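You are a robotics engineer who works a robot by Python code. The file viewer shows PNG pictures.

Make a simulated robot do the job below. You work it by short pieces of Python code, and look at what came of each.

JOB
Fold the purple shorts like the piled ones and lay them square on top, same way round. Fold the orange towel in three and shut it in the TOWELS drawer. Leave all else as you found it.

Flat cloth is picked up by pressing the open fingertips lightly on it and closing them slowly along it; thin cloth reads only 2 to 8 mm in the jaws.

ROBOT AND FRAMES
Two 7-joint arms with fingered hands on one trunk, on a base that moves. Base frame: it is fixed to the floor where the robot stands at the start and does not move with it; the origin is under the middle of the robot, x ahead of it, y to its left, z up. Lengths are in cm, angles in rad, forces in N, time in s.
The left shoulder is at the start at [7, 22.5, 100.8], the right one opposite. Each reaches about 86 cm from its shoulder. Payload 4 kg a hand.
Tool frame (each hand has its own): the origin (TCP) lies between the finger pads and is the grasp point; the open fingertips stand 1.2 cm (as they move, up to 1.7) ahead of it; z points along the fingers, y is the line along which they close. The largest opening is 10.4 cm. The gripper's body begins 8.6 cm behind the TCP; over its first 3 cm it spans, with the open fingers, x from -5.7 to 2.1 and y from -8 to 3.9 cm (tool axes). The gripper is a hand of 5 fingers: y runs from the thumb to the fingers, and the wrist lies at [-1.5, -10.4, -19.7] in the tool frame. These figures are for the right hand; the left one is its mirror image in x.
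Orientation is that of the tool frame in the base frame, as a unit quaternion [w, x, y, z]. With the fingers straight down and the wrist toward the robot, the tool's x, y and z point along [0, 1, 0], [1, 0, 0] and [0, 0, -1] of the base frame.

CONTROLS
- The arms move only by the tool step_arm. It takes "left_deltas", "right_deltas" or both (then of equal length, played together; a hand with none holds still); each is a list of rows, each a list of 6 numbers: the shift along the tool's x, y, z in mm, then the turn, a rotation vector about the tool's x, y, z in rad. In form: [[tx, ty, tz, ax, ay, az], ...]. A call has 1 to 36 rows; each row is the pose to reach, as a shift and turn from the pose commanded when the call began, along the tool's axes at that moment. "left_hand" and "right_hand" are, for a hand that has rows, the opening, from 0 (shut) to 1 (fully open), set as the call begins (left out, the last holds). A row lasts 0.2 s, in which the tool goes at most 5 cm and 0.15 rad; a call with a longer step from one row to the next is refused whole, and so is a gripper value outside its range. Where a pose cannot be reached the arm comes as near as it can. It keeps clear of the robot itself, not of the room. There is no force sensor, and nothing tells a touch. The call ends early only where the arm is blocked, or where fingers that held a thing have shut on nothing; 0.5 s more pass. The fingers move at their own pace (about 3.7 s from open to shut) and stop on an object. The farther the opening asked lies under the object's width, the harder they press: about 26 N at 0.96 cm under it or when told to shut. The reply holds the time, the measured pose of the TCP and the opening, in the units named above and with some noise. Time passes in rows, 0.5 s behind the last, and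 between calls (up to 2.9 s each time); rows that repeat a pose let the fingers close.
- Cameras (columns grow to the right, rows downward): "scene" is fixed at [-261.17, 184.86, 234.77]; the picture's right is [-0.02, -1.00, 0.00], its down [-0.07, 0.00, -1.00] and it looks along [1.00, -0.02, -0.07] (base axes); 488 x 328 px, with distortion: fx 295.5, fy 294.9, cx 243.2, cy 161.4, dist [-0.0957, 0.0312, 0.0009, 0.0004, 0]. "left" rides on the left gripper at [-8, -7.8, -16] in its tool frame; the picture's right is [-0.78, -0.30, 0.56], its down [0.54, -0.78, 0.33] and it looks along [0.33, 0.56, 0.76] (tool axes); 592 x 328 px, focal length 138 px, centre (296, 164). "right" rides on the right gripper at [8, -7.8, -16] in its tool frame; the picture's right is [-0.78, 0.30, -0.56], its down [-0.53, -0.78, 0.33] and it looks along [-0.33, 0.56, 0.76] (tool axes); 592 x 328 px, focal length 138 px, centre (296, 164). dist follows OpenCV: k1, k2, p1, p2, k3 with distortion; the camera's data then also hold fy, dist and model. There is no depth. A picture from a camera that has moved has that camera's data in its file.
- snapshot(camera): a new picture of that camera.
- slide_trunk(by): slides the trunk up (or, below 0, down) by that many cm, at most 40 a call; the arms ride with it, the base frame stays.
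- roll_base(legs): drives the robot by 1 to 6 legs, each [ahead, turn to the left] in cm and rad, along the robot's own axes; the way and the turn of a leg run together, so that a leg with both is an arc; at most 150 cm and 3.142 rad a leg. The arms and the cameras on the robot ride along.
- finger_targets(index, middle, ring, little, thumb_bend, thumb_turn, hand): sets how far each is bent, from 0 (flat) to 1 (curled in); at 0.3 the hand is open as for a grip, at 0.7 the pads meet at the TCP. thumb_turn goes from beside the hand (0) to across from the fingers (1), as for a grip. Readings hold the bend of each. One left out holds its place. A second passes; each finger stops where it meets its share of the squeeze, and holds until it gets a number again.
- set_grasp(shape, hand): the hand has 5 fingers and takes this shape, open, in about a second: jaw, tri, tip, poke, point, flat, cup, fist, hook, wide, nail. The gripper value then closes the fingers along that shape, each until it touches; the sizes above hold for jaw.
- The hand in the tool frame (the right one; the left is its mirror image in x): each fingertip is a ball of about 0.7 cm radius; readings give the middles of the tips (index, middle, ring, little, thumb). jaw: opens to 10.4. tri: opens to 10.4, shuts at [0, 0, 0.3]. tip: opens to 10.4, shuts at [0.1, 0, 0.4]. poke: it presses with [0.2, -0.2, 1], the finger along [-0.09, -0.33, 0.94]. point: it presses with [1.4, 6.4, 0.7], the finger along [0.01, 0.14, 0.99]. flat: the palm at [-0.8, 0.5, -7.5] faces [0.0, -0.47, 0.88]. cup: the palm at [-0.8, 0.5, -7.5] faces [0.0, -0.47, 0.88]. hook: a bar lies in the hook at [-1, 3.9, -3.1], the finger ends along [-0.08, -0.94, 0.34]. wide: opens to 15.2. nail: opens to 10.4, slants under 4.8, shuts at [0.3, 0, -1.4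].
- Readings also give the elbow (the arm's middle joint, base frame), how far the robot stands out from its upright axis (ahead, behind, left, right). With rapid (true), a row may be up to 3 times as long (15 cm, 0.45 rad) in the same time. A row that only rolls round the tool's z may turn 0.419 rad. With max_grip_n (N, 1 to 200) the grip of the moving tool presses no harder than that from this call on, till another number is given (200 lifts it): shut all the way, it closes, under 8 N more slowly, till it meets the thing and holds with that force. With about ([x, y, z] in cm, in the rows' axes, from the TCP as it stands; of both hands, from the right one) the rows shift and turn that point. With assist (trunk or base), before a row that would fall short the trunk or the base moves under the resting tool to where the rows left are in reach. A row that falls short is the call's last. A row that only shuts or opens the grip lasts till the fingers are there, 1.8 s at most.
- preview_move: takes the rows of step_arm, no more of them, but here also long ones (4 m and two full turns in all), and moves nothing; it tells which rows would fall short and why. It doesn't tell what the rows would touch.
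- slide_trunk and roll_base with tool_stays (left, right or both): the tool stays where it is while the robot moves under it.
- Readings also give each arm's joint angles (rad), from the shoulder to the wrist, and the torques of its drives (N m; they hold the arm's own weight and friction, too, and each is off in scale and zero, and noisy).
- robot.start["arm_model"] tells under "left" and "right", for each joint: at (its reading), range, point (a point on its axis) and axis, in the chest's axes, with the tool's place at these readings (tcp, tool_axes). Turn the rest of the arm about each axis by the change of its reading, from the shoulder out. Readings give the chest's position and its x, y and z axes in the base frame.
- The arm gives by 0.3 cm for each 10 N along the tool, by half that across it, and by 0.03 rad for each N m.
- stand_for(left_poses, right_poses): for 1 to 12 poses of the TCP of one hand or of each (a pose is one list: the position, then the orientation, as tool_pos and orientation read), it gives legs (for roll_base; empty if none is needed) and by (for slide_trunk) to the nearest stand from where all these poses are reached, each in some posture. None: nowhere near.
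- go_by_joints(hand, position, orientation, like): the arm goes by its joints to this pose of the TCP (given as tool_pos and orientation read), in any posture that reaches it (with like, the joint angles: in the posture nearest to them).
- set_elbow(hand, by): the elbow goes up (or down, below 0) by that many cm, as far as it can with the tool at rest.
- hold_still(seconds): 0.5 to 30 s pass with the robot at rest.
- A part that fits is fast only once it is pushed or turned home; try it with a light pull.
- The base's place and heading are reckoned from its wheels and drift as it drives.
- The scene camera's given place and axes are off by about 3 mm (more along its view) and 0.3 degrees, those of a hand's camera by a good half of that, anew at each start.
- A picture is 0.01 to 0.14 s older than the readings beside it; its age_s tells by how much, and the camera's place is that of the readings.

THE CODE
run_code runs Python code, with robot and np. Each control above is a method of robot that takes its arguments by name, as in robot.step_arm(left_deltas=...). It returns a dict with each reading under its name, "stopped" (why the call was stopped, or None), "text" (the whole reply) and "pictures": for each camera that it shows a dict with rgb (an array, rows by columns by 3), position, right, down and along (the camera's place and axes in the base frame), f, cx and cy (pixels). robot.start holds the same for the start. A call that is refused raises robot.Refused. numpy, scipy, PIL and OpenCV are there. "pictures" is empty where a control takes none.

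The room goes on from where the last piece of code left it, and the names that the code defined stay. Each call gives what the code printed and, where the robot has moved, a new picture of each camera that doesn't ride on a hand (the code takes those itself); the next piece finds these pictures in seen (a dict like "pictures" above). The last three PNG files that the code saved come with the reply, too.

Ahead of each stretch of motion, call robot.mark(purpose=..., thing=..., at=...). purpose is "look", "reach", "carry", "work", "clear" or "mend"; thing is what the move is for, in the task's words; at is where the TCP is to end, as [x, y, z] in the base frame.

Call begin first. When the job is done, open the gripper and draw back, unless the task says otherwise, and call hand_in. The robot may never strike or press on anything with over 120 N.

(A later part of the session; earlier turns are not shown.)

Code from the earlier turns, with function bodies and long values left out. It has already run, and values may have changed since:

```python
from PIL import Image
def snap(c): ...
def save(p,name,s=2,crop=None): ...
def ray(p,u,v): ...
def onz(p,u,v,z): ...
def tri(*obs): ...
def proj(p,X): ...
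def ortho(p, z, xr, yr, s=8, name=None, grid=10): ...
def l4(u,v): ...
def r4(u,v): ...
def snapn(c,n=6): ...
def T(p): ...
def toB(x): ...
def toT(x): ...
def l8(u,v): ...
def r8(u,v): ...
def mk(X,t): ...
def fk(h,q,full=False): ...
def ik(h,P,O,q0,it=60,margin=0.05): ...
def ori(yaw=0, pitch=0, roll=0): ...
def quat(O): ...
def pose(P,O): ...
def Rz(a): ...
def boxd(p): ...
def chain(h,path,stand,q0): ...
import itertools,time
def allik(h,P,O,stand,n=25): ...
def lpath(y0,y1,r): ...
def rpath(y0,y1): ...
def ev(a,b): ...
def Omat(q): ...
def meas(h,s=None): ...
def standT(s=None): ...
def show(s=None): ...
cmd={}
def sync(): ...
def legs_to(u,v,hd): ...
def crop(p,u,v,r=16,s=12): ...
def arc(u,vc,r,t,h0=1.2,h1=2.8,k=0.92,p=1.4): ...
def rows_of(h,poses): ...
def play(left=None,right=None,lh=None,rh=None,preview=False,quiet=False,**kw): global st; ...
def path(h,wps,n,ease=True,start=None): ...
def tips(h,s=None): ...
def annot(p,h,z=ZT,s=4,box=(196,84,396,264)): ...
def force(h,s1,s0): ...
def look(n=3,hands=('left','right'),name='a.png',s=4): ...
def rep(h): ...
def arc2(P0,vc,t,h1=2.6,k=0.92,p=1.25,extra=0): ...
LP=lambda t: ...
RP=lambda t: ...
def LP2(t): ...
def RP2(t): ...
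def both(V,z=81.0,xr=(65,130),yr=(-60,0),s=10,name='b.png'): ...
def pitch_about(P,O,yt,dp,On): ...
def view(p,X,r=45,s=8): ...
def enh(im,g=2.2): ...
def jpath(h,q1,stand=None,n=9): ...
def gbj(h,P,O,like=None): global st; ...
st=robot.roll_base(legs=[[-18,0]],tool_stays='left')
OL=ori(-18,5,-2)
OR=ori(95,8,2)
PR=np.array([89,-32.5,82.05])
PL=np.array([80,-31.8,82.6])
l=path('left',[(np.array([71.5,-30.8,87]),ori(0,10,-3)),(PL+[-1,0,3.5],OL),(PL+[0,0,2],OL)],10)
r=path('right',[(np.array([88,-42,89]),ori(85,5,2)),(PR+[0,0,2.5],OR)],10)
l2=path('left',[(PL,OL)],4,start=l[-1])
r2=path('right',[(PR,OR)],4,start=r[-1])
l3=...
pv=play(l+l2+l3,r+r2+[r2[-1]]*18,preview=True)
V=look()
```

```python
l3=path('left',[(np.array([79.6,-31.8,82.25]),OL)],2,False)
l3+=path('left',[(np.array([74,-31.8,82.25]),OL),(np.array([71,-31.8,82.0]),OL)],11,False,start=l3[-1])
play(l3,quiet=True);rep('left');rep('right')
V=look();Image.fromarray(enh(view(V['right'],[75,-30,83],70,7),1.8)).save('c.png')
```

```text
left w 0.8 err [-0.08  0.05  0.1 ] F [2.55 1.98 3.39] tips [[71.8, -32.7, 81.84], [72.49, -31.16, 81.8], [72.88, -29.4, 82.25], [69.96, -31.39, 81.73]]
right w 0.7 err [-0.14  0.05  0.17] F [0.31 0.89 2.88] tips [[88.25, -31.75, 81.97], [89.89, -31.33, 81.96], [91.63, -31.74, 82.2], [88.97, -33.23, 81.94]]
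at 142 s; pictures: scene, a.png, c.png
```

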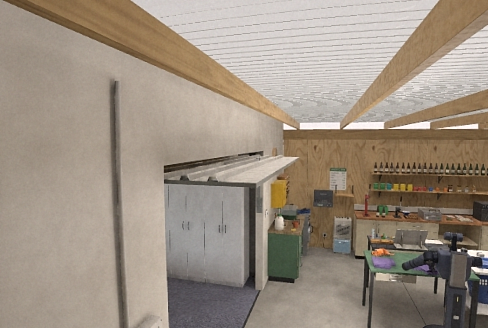

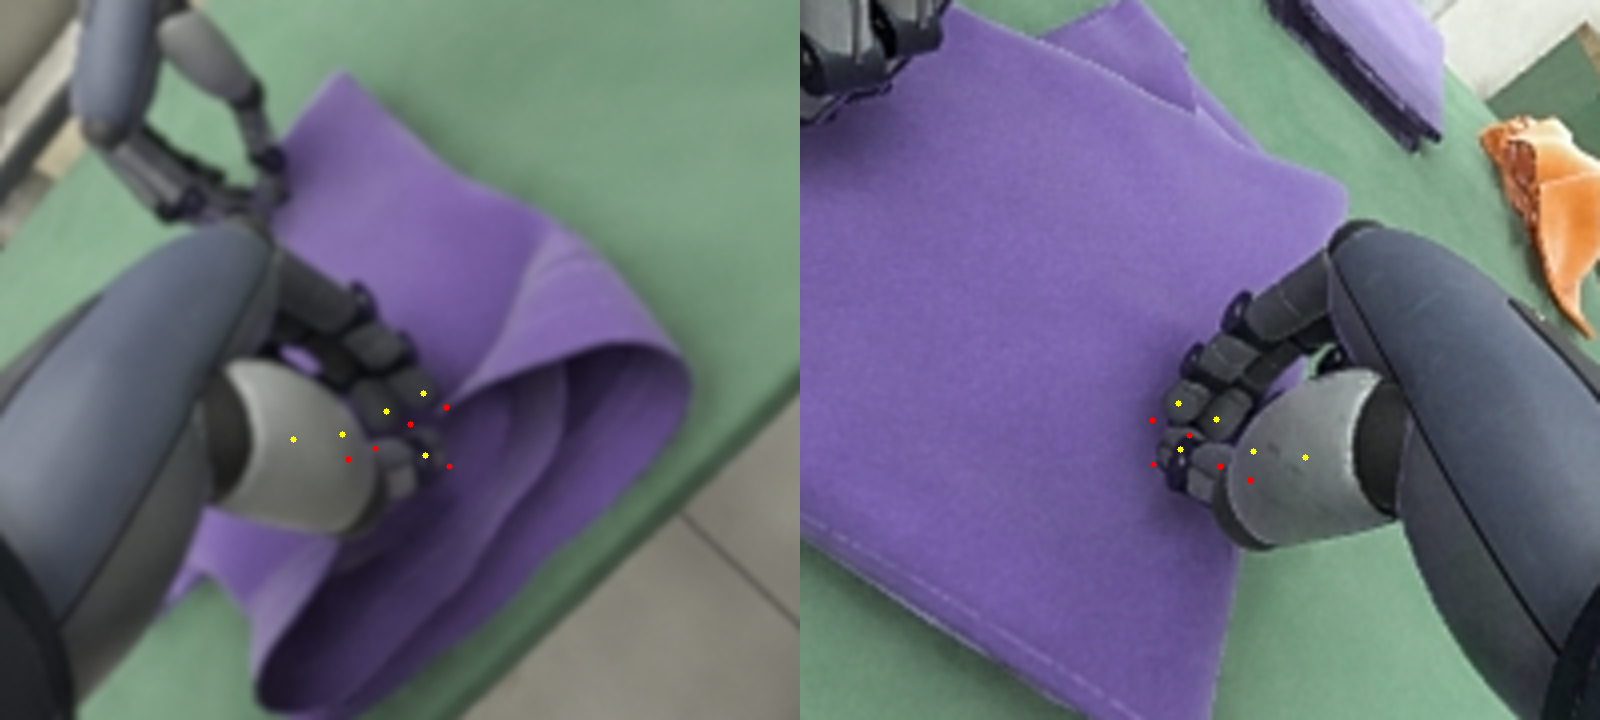

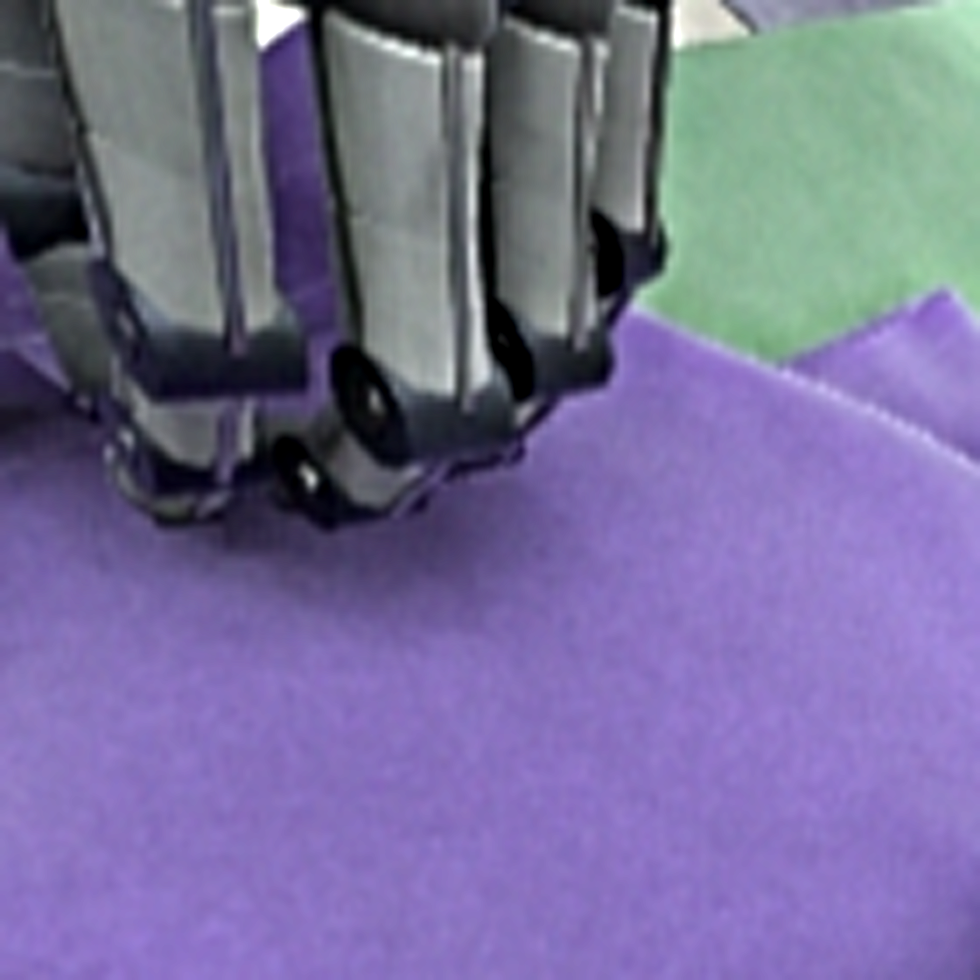

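```python
l3=path('left',[(np.array([68,-31.8,81.85]),OL),(np.array([64.3,-31.8,81.75]),OL)],9,False)
play(l3,quiet=True);rep('left');rep('right')
V=look();both(V,81.5,(58,100),(-46,-4),16)
```

```text
left w 0.88 err [-0.07  0.05  0.07] F [4.74 2.22 4.35] tips [[65.11, -32.7, 81.56], [65.64, -31.13, 81.46], [66.19, -29.4, 81.97], [63.11, -31.37, 81.45]]
right w 0.66 err [-0.12  0.05  0.17] F [1.05 1.15 2.79] tips [[88.28, -31.75, 81.97], [89.88, -31.32, 81.92], [91.65, -31.74, 82.2], [88.81, -33.37, 81.92]]
at 145 s; pictures: scene, a.png, b.png
```

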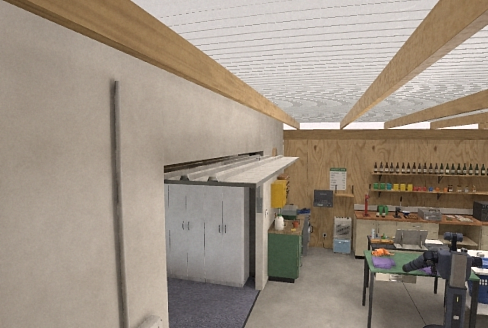

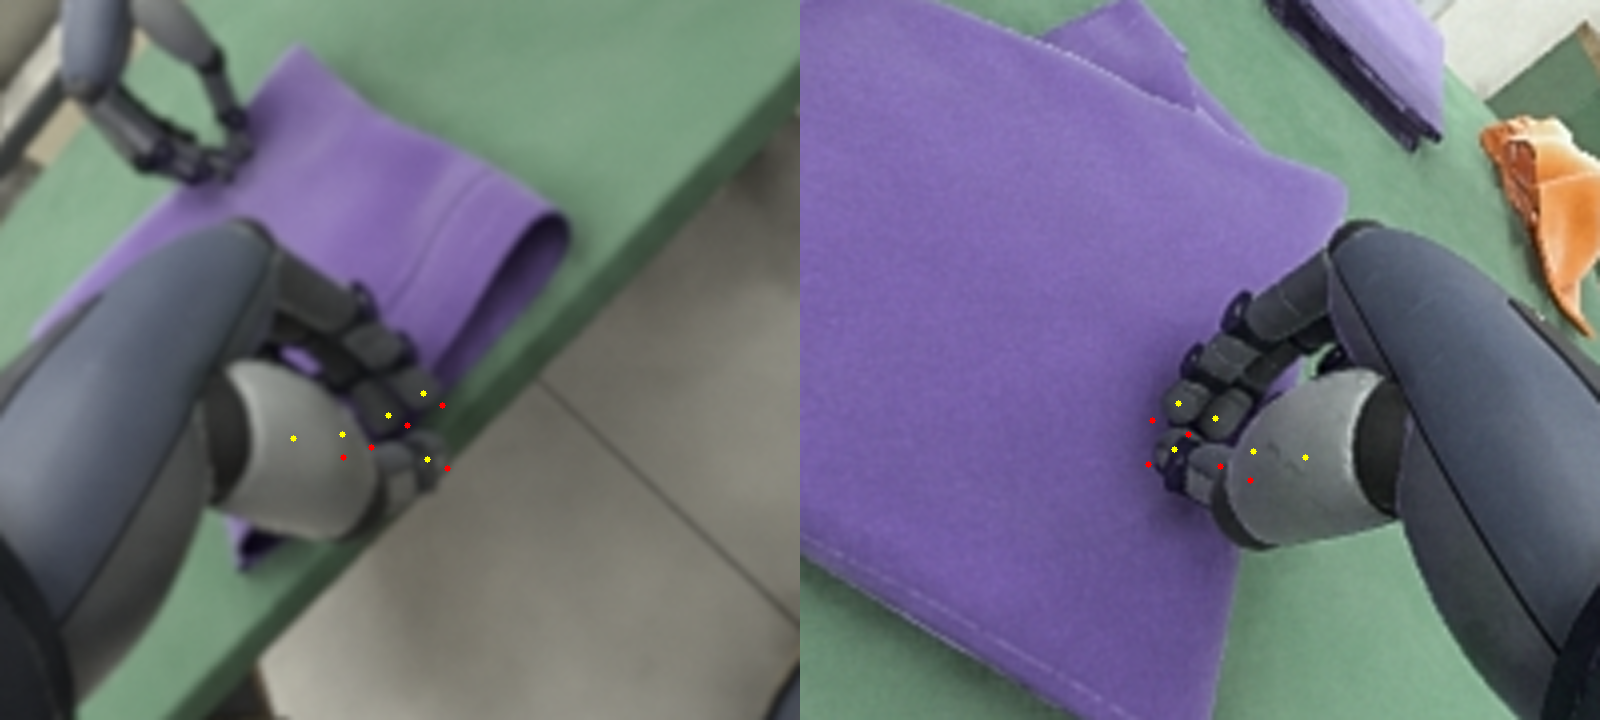

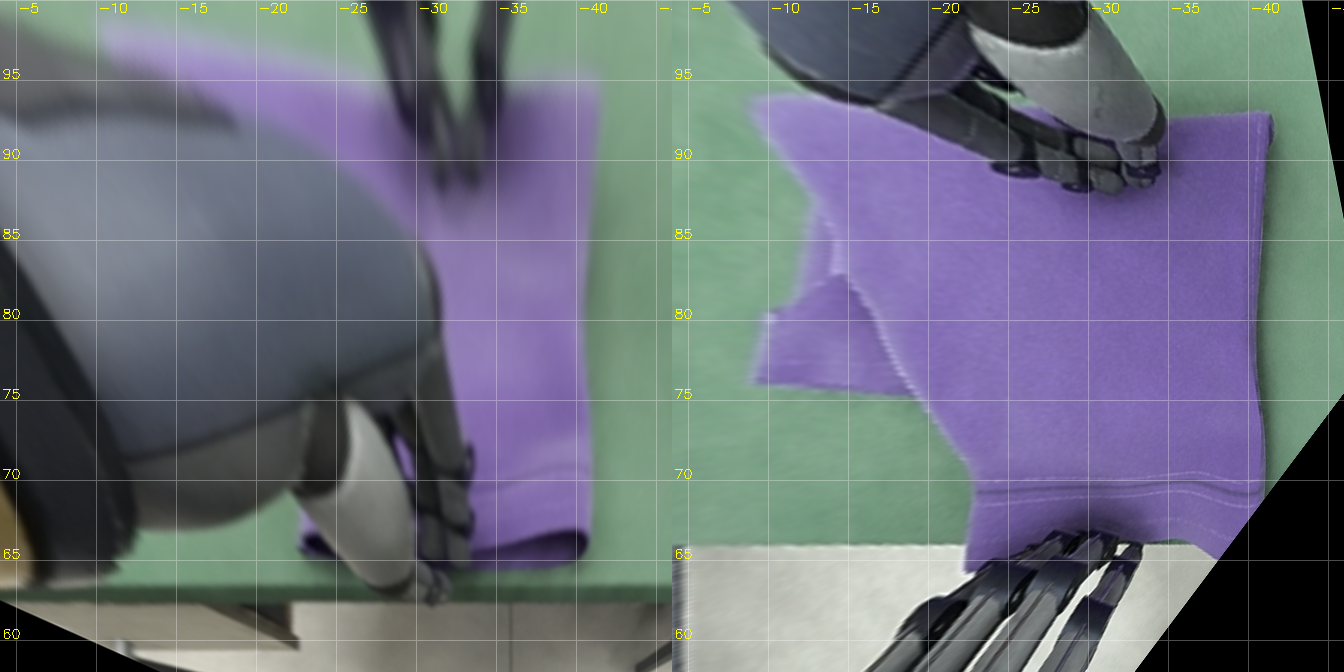

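```python
OLc=ori(-6,-8,-10);ORc=ori(6,-8,10)
robot.mark(purpose="reach",thing="purple shorts",at=list(toB([91.3,-19,87])))
l=path('left',[(cmd['left'][0]+[0,0,4],OL),(np.array([78,-21,89]),ori(-12,0,-6)),(np.array([91.3,-19,87]),OLc)],18)
r=path('right',[(cmd['right'][0]+[0,0,4],OR),(np.array([91,-38,88]),ori(40,0,6)),(np.array([91.3,-35.5,87]),ORc)],18)
pv=play(l,r,preview=True)
if 'every row' in pv['text']:
    play(l,r,lh=0.5,rh=0.5);V=look(n=5);both(V,81.5,(58,100),(-46,-4),16);print([V[h]['position'] for h in V])
```

```text
left hand would fall short: row 2, 3, 4, 5, 6 (row 2: joint 4 at its end (1 is at the shoulder); short by 1.6 cm and 0.0 rad; another posture of the arm reaches the last pose; with assist the robot looks for a place from which the rows are in reach)
left fingertips at the last pose, as now bent (base frame): [[82.3, -46.1, 86.6], [82.9, -44.6, 86.3], [83.7, -43.0, 86.4], [84.6, -41.7, 87.3], [80.4, -44.7, 86.9]]
right fingertips at the last pose, as now bent (base frame): [[77.5, -60.4, 86.7], [77.4, -62.0, 86.3], [76.6, -63.7, 86.5], [76.6, -65.3, 87.4], [75.8, -60.6, 87.0]]
at 145 s; pictures: scene
```

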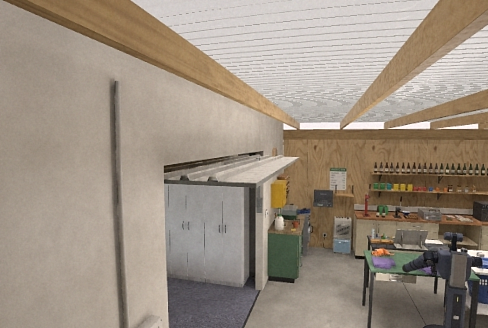

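```python
l=path('left',[(np.array([64.4,-32,83.8]),ori(-18,0,-2)),(np.array([68,-30.5,87]),ori(-16,-3,-3)),(np.array([79,-22,89]),ori(-12,-4,-6)),(np.array([91.3,-19,87]),OLc)],18)
pv=play(l,r,preview=True)
if 'every row' in pv['text']:
    play(l,r,lh=0.5,rh=0.5);V=look(n=5);both(V,81.5,(58,100),(-46,-4),16);print([V[h]['position'] for h in V])
```

```text
every row is in reach
left fingertips at the last pose, as now bent (base frame): [[82.3, -46.1, 86.6], [82.9, -44.6, 86.3], [83.7, -43.0, 86.4], [84.6, -41.7, 87.3], [80.4, -44.7, 86.9]]
right fingertips at the last pose, as now bent (base frame): [[77.5, -60.4, 86.7], [77.4, -62.0, 86.3], [76.6, -63.7, 86.5], [76.6, -65.3, 87.4], [75.8, -60.6, 87.0]]
t 148.8 stopped None stand [ 27.4 -35.5  -3.7 111.3]
left [ 91.26 -18.99  87.04] y [ 0.98 -0.1  -0.15] z [-0.16 -0.16 -0.97] w 5.04 q [ 0.96  0.64 -0.73  1.55  0.9  -1.45  0.61] elb [60.  3. 97.]
right [ 91.27 -35.52  87.08] y [ 0.99  0.1  -0.14] z [-0.15  0.15 -0.98] w 5.14 q [ 1.39  0.2  -1.4   1.25  1.05 -1.2   0.96] elb [ 65. -65. 106.]
[array([ 85.54, -23.62, 105.12]), array([ 85.41, -30.87, 105.08])]
at 149 s; pictures: scene, a.png, b.png
```

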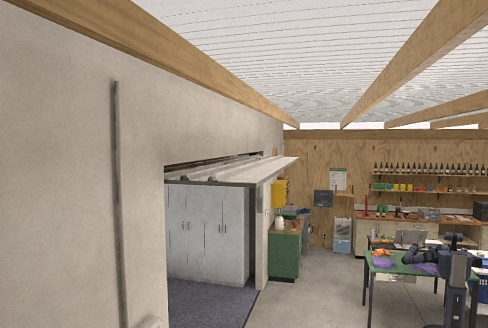

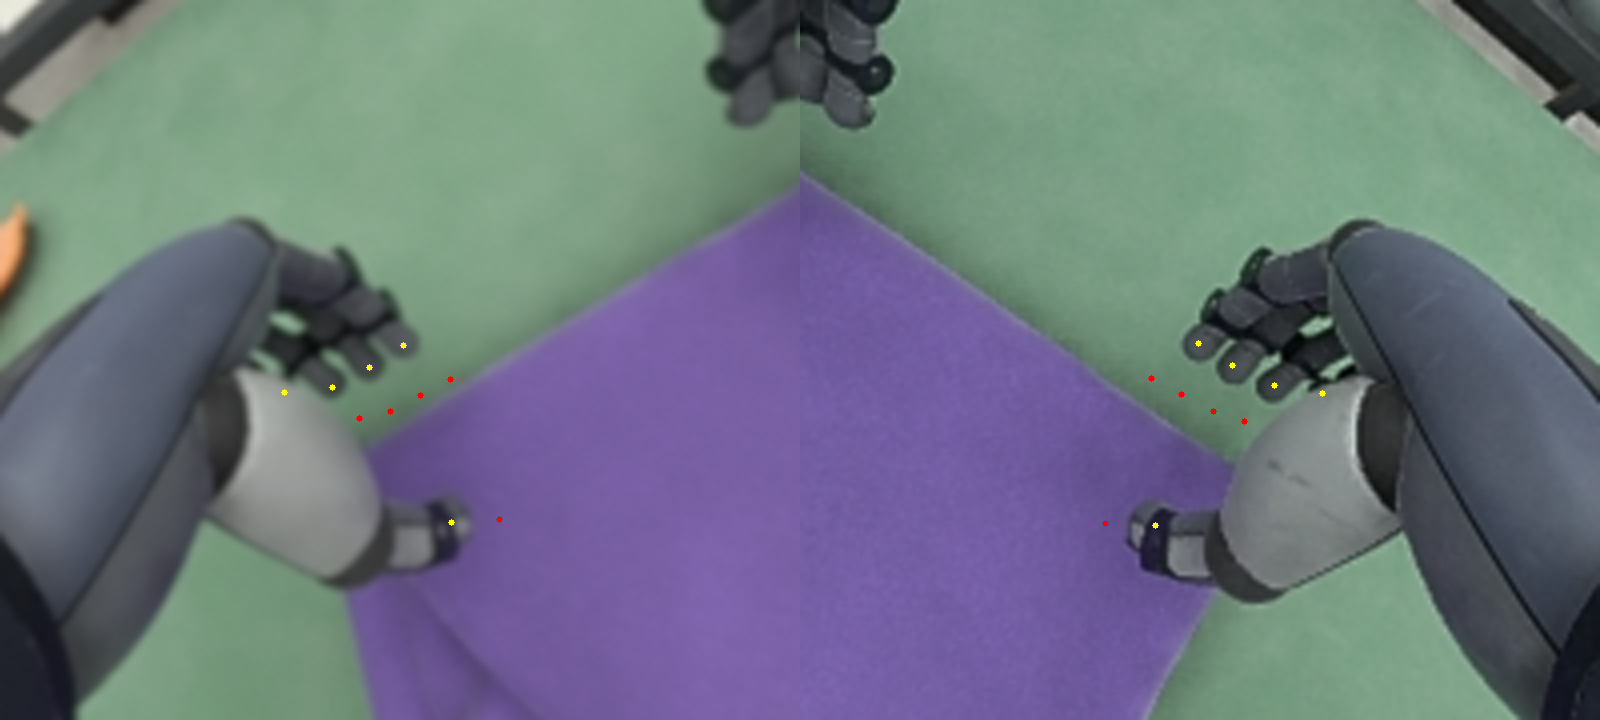

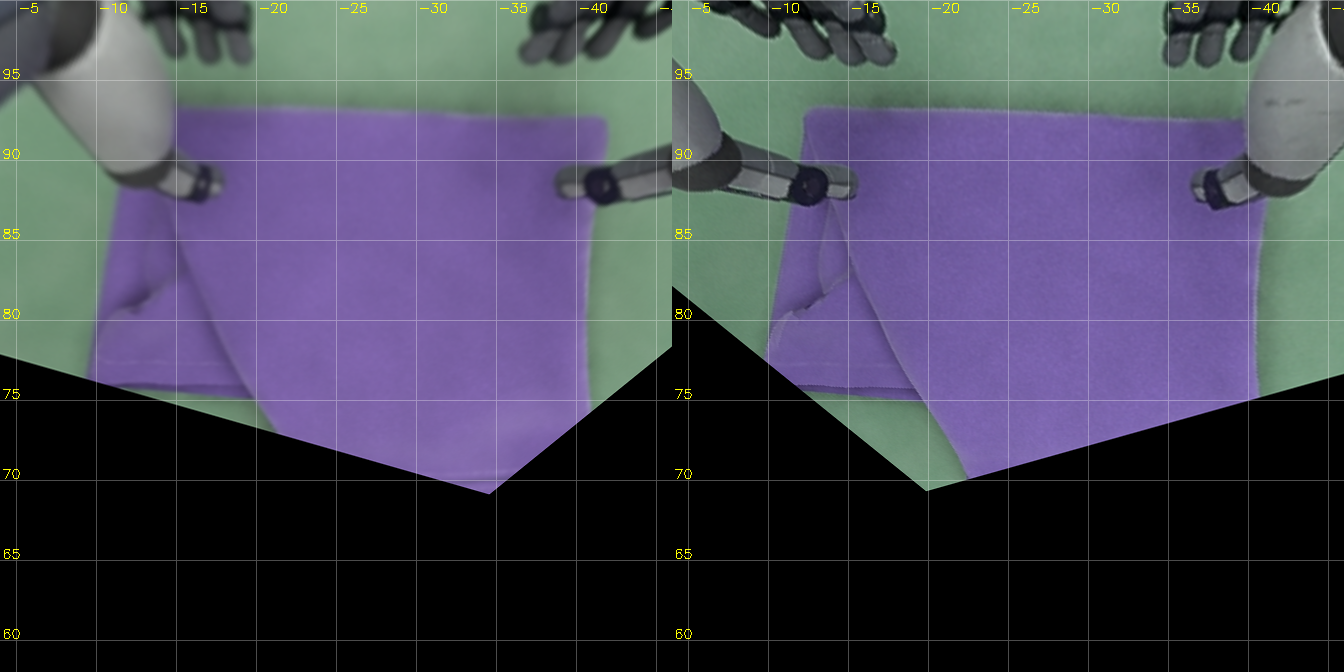

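```python
for h in ('left','right'): print(h,(tips(h)-meas(h)[0]).round(2).tolist())
s_free=st
OLc=ori(-5,-5.5,-8);ORc=ori(7,-5.5,8)
def tipz(h,O): return (np.array(st[h+'_fingertips'])@O.T)[:,2]
print(tipz('left',OLc),tipz('right',ORc))
zl=80.98-tipz('left',OLc)[:3].min();zr=80.98-tipz('right',ORc)[:3].min();print(zl,zr)
robot.mark(purpose="reach",thing="purple shorts",at=list(toB([91.2,-35.5,zr])))
play(path('left',[(np.array([91.7,-19,zl]),OLc)],7),path('right',[(np.array([91.2,-35.5,zr]),ORc)],7),quiet=True);rep('left');rep('right')
V=look()
```

```text
left [[3.13, -0.96, -0.75], [3.28, 0.7, -1.05], [3.43, 2.42, -0.98], [4.01, 3.99, -0.13], [-3.4, 0.27, 0.23]]
right [[3.14, 1.06, -0.77], [3.31, -0.6, -1.1], [3.47, -2.43, -0.85], [3.92, -4.06, 0.03], [-3.46, -0.36, 0.17]]
[-0.61 -0.86 -0.73  0.19  0.06] [-0.66 -0.94 -0.63  0.3   0.03]
81.83821756296796 81.91691197189678
left w 5.04 err [0.01 0.08 0.03] F [-1.09  0.78  1.77] tips [[94.89, -19.82, 81.25], [95.03, -18.14, 81.01], [95.15, -16.43, 81.14], [88.29, -18.71, 81.94]]
right w 5.14 err [ 0.01 -0.01  0.02] F [ 0.16 -0.78  0.3 ] tips [[94.36, -34.4, 81.28], [94.58, -36.06, 81.01], [94.77, -37.88, 81.32], [87.75, -35.94, 81.97]]
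at 150 s; pictures: scene, a.png
```

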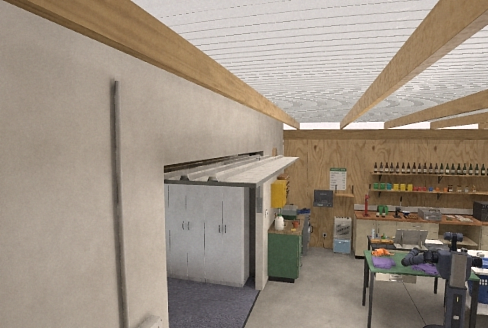

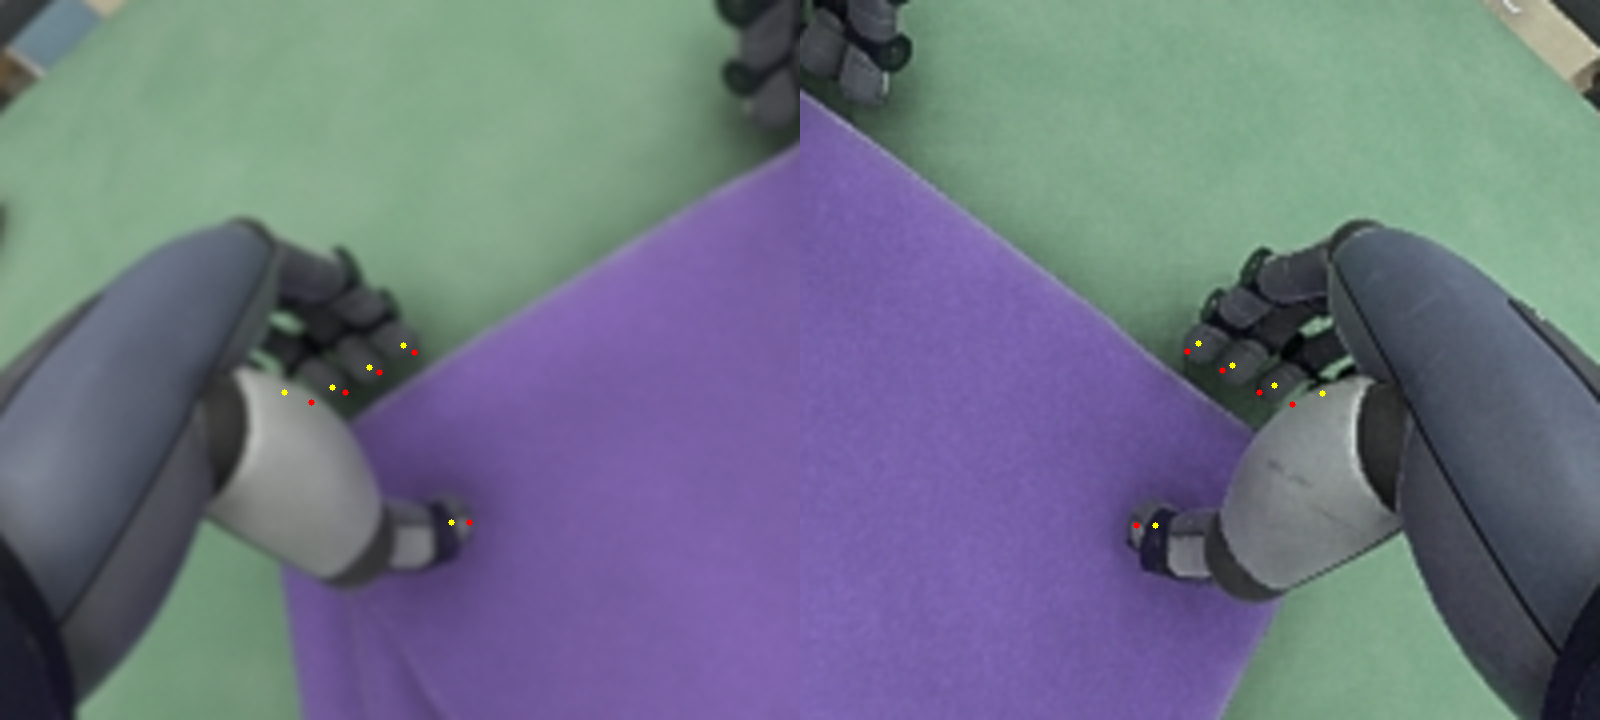

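```python
l=path('left',[(np.array([90.4,-18.9,81.76]),OLc)],5,False);r=path('right',[(np.array([89.9,-35.65,81.8]),ORc)],5,False)
play(l,r,lh=0.24,rh=0.24,quiet=True);rep('left');rep('right');V=look()
Image.fromarray(np.hstack([enh(view(V['left'],[91,-35,82],35,10),1.8),enh(view(V['right'],[91,-19,82],35,10),1.8)])).save('c.png')
```

```text
left w 1.93 err [-0.02  0.01  0.15] F [ 0.05 -0.09  4.13] tips [[91.78, -19.57, 81.6], [92.01, -18.04, 81.31], [91.81, -16.28, 81.27], [89.69, -19.1, 81.93]]
right w 1.82 err [ 0.04 -0.    0.25] F [3.69 2.   3.18] tips [[91.2, -34.83, 81.65], [91.47, -36.51, 81.47], [91.6, -38.3, 81.55], [89.15, -35.53, 82.12]]
at 152 s; pictures: scene, a.png, c.png
```

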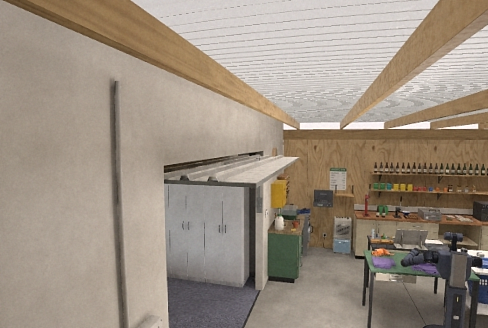

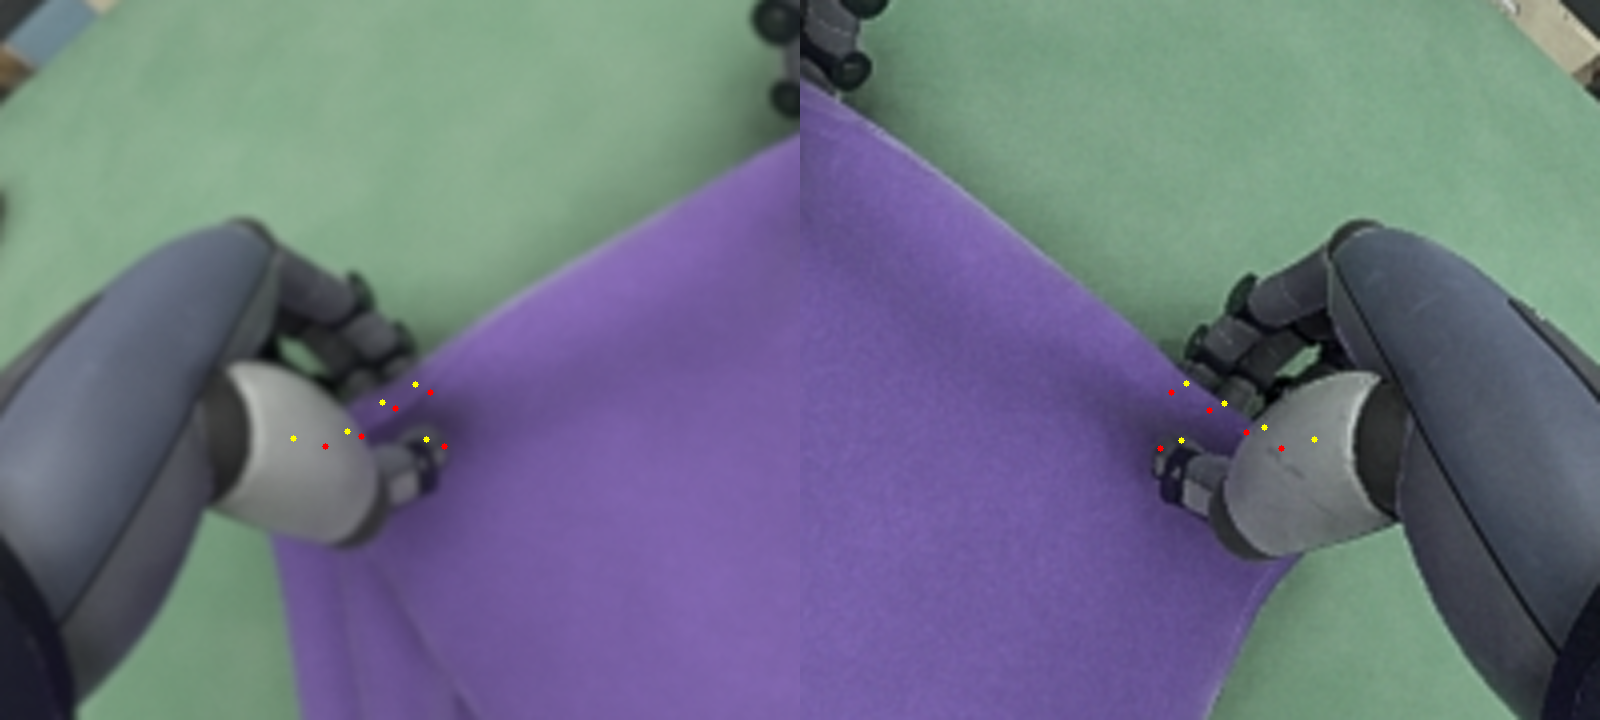

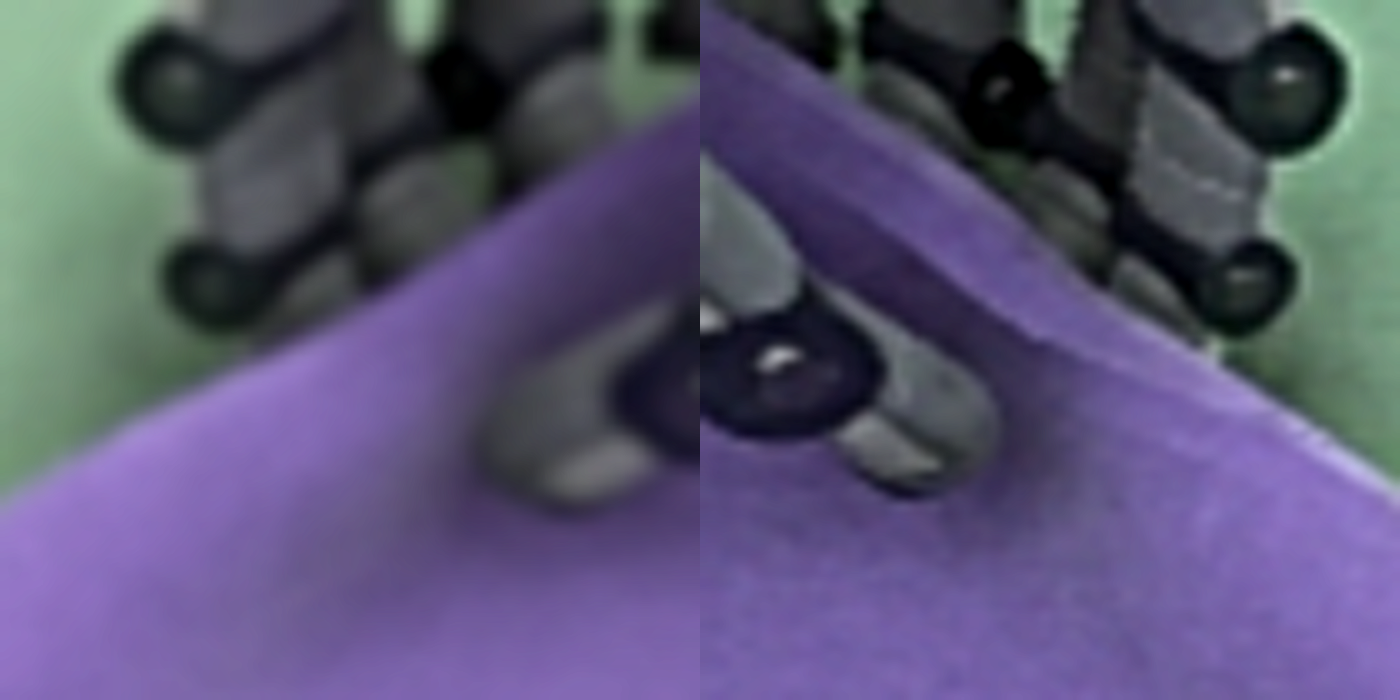

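```python
l=path('left',[(np.array([90.4,-18.9,81.8]),ori(-5,-2,-8))],5,False);r=path('right',[(np.array([89.9,-35.65,81.85]),ori(7,-2,8))],5,False)
play(l,r,lh=0,rh=0,quiet=True);rep('left');rep('right')
robot.mark(purpose="carry",thing="purple shorts",at=list(toB([88,-35.6,88])))
l=path('left',[(np.array([89,-18.9,87]),ori(-5,0,-8))],6);r=path('right',[(np.array([88.5,-35.65,87]),ori(7,0,8))],6)
play(l,r,quiet=True);rep('left');rep('right');V=look();both(V,81.5,(58,100),(-46,-4),16)
Image.fromarray(np.hstack([enh(view(V['left'],[89,-35,87],35,10),1.8),enh(view(V['right'],[89,-19,87],35,10),1.8)])).save('c.png')
```

```text
left w 0.91 err [-0.1  -0.06  0.18] F [-1.73 -1.03  4.38] tips [[91.39, -19.54, 81.62], [91.53, -18.06, 81.54], [91.36, -16.41, 81.5], [89.63, -18.93, 81.94]]
right w 0.88 err [-0.13  0.02  0.23] F [-0.16  0.16  5.45] tips [[90.86, -34.87, 81.75], [90.96, -36.59, 81.56], [90.87, -38.18, 81.55], [89.03, -35.65, 81.95]]
left w 0.45 err [0.01 0.07 0.02] F [-3.46  1.59  2.26] tips [[90.09, -19.67, 86.73], [90.13, -17.85, 86.52], [89.9, -16.1, 86.51], [88.29, -19.13, 86.93]]
right w 0.35 err [-0.03 -0.02  0.02] F [-1.19 -0.97 -0.14] tips [[89.22, -34.39, 86.82], [89.6, -36.48, 86.51], [89.41, -38.39, 86.59], [87.61, -35.28, 86.86]]
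at 156 s; pictures: scene, a.png, b.png, c.png
```

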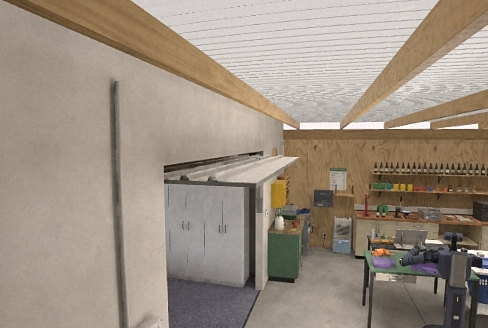

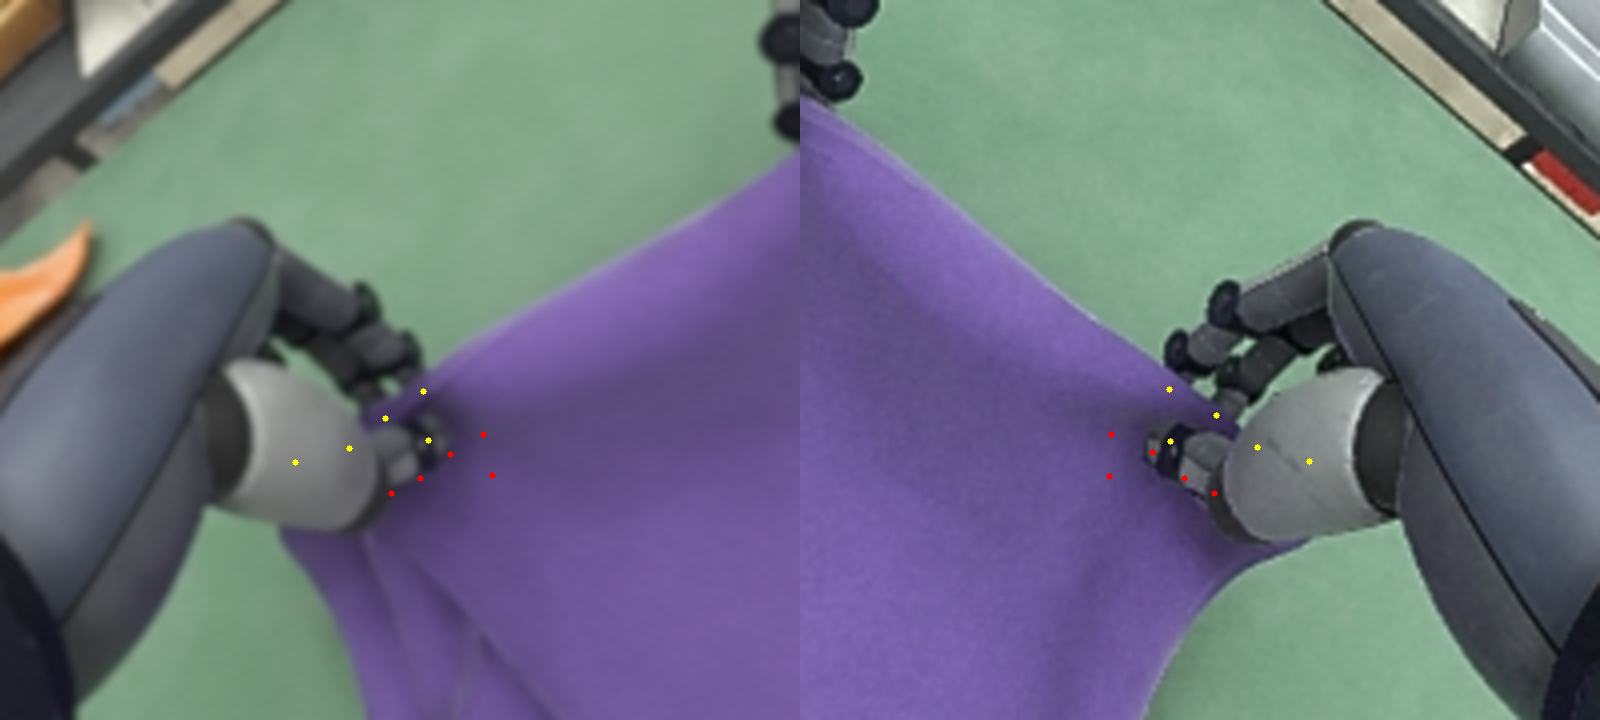

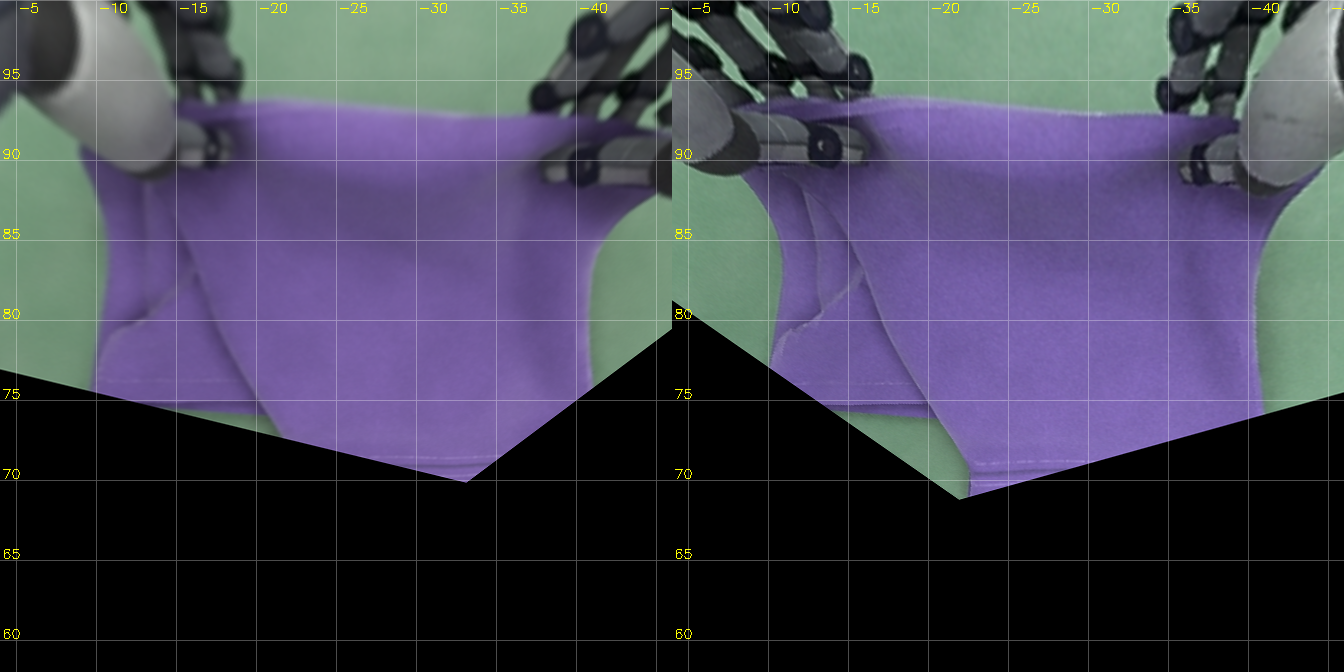

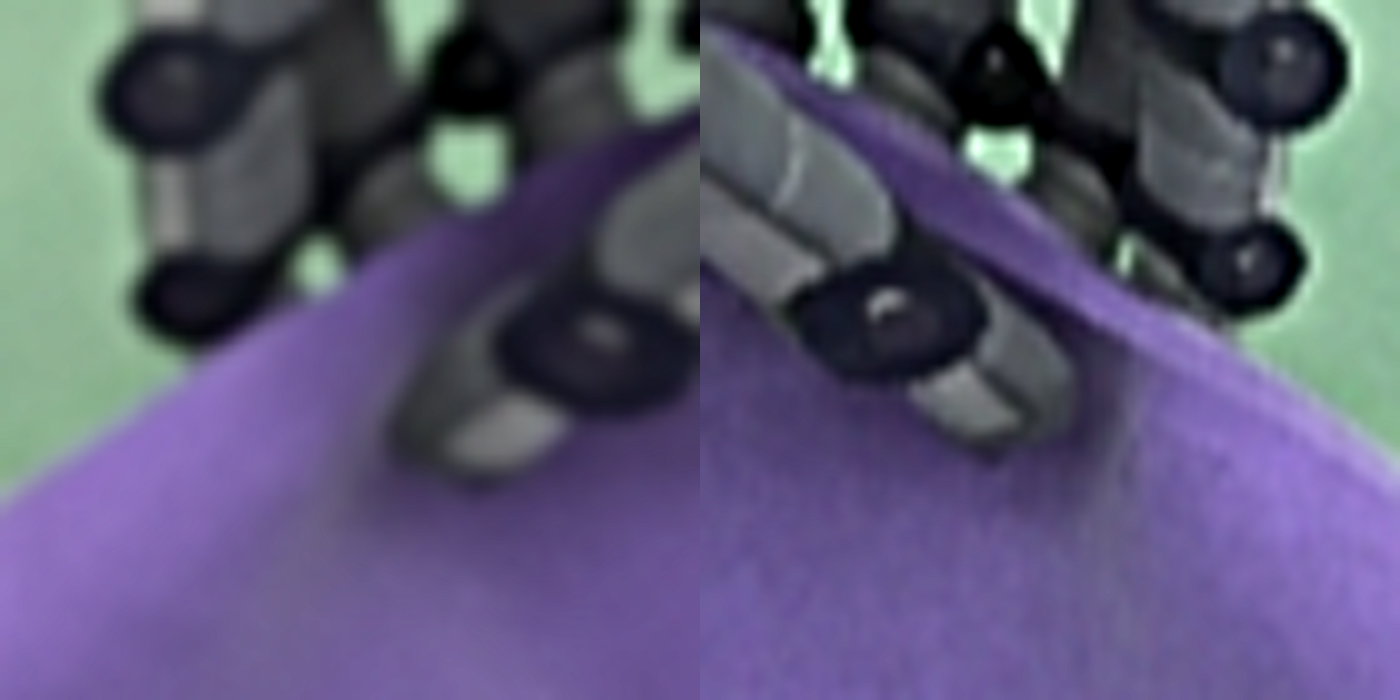

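```python
def drape(s,yaw=90,v0=7,v1=34,z0=109,z1=85,pit=-25,dy=6,ro=8,uL=80.2,uR=96.9):
    v=v0+(v1-v0)*s;z=z0+(z1-z0)*s
    return (np.array([uL,v,z]),ori(yaw-dy,pit*s,-ro)),(np.array([uR,v,z]),ori(yaw+dy,pit*s,ro))
qL=st['left_joint angles'];qR=st['right_joint angles']
res=[]
for u,v,hd,zc in itertools.product((32,40,48),(-25,-15,-5,5),(15,25,35,45,55),(118,128)):
    ps=[drape(s) for s in (0,0.33,0.66,1)]
    x=ev(chain('left',[p[0] for p in ps],(u,v,hd,zc),[1,0.3,-0.8,1.6,0.3,-1.4,1.3]),chain('right',[p[1] for p in ps],(u,v,hd,zc),[1.1,0.4,-1,1.4,1.4,-1.2,0]))
    res.append((round(min(x[6]*20,64-x[1],x[3]-6,x[4]-12)-x[0],1),u,v,hd,zc,x))
for r_ in sorted(res)[::-1][:14]: print(r_)
```

```text
(0.1, 48, -5, 35, 118, [0.02, 63.89, 35.03, 7.04, 16.7, 108.57, 0.05])
(-0.2, 48, -15, 55, 118, [0.12, 64.13, 38.55, 7.61, 16.7, 108.22, 0.06])
(-0.7, 48, -5, 45, 118, [0.0, 59.87, 37.27, 5.33, 16.7, 107.27, 0.05])
(-1.4, 48, -5, 45, 128, [0.65, 62.5, 35.81, 5.23, 16.7, 112.83, 0.05])
(-1.8, 40, 5, 25, 118, [1.01, 64.1, 39.59, 5.26, 16.7, 109.69, 0.05])
(-2.0, 48, 5, 15, 118, [1.76, 63.01, 29.48, 5.79, 16.7, 109.17, 0.05])
(-2.1, 48, -5, 35, 128, [2.5, 63.59, 36.02, 7.84, 16.7, 113.86, 0.05])
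(-2.3, 48, 5, 25, 118, [0.03, 60.0, 31.82, 3.74, 16.7, 107.73, 0.05])
(-2.3, 40, -5, 45, 118, [2.19, 64.13, 44.57, 6.08, 16.7, 108.78, 0.05])
(-2.4, 48, -15, 55, 128, [2.85, 63.59, 37.14, 8.15, 16.7, 113.91, 0.05])
(-2.7, 40, -5, 45, 128, [3.07, 63.59, 43.36, 7.14, 16.7, 114.58, 0.05])
(-3.1, 48, -5, 25, 118, [3.42, 63.69, 30.98, 6.91, 16.7, 110.19, 0.05])
(-3.4, 40, 5, 25, 128, [3.32, 64.13, 41.65, 6.89, 16.7, 115.21, 0.05])
(-3.8, 48, -15, 45, 118, [4.24, 63.59, 38.48, 9.3, 16.7, 109.79, 0.05])
at 156 s; pictures: none, as the robot has not moved
```

```python
def drape(s,yaw=86,v0=7,v1=34,z0=108.5,z1=85,p0=-14,p1=-12,dy=5,ro=8,uL=80.2,uR=96.9):
    v=v0+(v1-v0)*s;z=z0+(z1-z0)*s;p=p0+(p1-p0)*s
    return (np.array([uL,v,z]),ori(yaw-dy,p,-ro)),(np.array([uR,v,z]),ori(yaw+dy,p,ro))
res=[]
for u,v,hd,zc in itertools.product((43,47,51),(-18,-13,-8,-3),(32,40,48,56),(116,124)):
    ps=[drape(s) for s in (0,0.33,0.66,1)]
    x=ev(chain('left',[p[0] for p in ps],(u,v,hd,zc),[1,0.3,-0.8,1.6,0.3,-1.4,1.3]),chain('right',[p[1] for p in ps],(u,v,hd,zc),[1.1,0.4,-1,1.4,1.4,-1.2,0]))
    res.append((round(min(x[6]*20,64-x[1],x[3]-6,x[4]-12)-x[0],1),u,v,hd,zc,x))
for r_ in sorted(res)[::-1][:12]: print(r_)
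b=sorted(res)[-1]
ps=[drape(s) for s in (0,0.33,0.66,1)]
for h,i,q in (('left',0,[1,0.3,-0.8,1.6,0.3,-1.4,1.3]),('right',1,[1.1,0.4,-1,1.4,1.4,-1.2,0])):
    for o in chain(h,[p[i] for p in ps],b[1:5],q): print(h,o['q'],round(o['reach']),round(o['ch'],1))
```

```text
(2.0, 47, -8, 48, 124, [0.03, 59.08, 38.6, 8.7, 16.7, 109.04, 0.1])
(1.8, 51, -13, 48, 124, [0.0, 61.05, 36.44, 10.91, 16.7, 110.08, 0.09])
(1.8, 43, -13, 56, 124, [0.01, 62.18, 42.0, 7.88, 16.7, 111.0, 0.1])
(1.6, 51, -8, 48, 124, [0.01, 56.96, 35.28, 7.8, 16.7, 108.13, 0.08])
(1.6, 51, -13, 56, 124, [0.01, 57.95, 35.46, 9.45, 16.7, 108.66, 0.08])
(1.6, 51, -13, 56, 116, [0.0, 56.0, 37.6, 9.06, 16.7, 103.81, 0.08])
(1.6, 47, -8, 40, 124, [0.01, 62.21, 37.42, 10.15, 16.7, 110.92, 0.08])
(1.6, 47, -13, 56, 116, [0.01, 58.08, 40.63, 8.27, 16.7, 104.58, 0.08])
(1.6, 43, -3, 40, 124, [0.03, 60.8, 42.04, 8.11, 16.7, 109.92, 0.08])
(1.6, 43, -8, 48, 124, [0.03, 61.41, 42.05, 8.12, 16.7, 110.37, 0.08])
(1.6, 43, -8, 48, 116, [0.01, 59.56, 43.89, 7.58, 16.7, 105.23, 0.08])
(1.4, 51, -3, 40, 116, [0.03, 54.1, 33.28, 7.59, 16.7, 103.02, 0.07])
left [ 1.68 -0.19 -1.46  1.85  1.39 -1.91  2.62] 42 8.7
left [ 1.57  0.04 -1.64  1.91  1.19 -1.75  2.48] 40 11.4
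left [ 1.48  0.23 -1.78  1.84  1.01 -1.55  2.32] 42 13.5
left [ 1.38  0.33 -1.88  1.63  0.88 -1.3   2.15] 47 14.7
right [ 1.11  1.15 -0.82  1.98  1.64 -1.53  0.08] 39 23.3
right [ 1.06  0.9  -0.95  1.79  1.41 -1.42  0.07] 43 20.9
right [ 1.04  0.63 -1.04  1.46  1.27 -1.29 -0.01] 50 17.8
right [ 1.06  0.29 -1.09  0.92  1.22 -1.11 -0.22] 59 13.6
at 156 s; pictures: none, as the robot has not moved
```

```python
robot.mark(purpose="carry",thing="purple shorts",at=list(toB([79,-35.6,112])))
l=path('left',[(np.array([84.5,-18.9,94]),ori(-5,0,-8)),(np.array([80,-18.9,101]),ori(-5,0,-8))],12);r=path('right',[(np.array([84,-35.65,94]),ori(7,0,8)),(np.array([79.5,-35.65,101]),ori(7,0,8))],12)
pv=play(l,r,preview=True)
if 'every row' in pv['text']:
    play(l,r,quiet=True);st=robot.slide_trunk(by=11.5);sync();show();V=look();save(V['right'],'r.png');save(V['left'],'l.png')
```

```text
every row is in reach
left fingertips at the last pose, as now bent (base frame): [[71.6, -42.8, 100.8], [72.1, -41.1, 100.5], [72.4, -39.3, 100.6], [73.0, -37.8, 101.6], [70.0, -41.7, 100.9]]
right fingertips at the last pose, as now bent (base frame): [[66.6, -56.4, 100.8], [66.1, -58.6, 100.5], [65.4, -60.3, 100.6], [65.0, -62.0, 101.6], [64.6, -56.9, 100.9]]
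t 160.8 stopped None stand [ 27.4 -35.5  -3.7 122.9]
left [ 80.06 -18.86 112.43] y [ 1.   -0.09 -0.  ] z [-0.02 -0.14 -0.99] w 0.42 q [ 1.06  0.81 -0.6   2.1   1.02 -1.77  0.91] elb [ 59.   8. 113.]
right [ 79.51 -35.66 112.43] y [ 0.99  0.12 -0.  ] z [-0.02  0.14 -0.99] w 0.32 q [ 1.57  0.36 -1.29  1.85  1.06 -1.53  1.28] elb [ 64. -70. 123.]
at 163 s; pictures: scene, a.png, r.png, l.png
```

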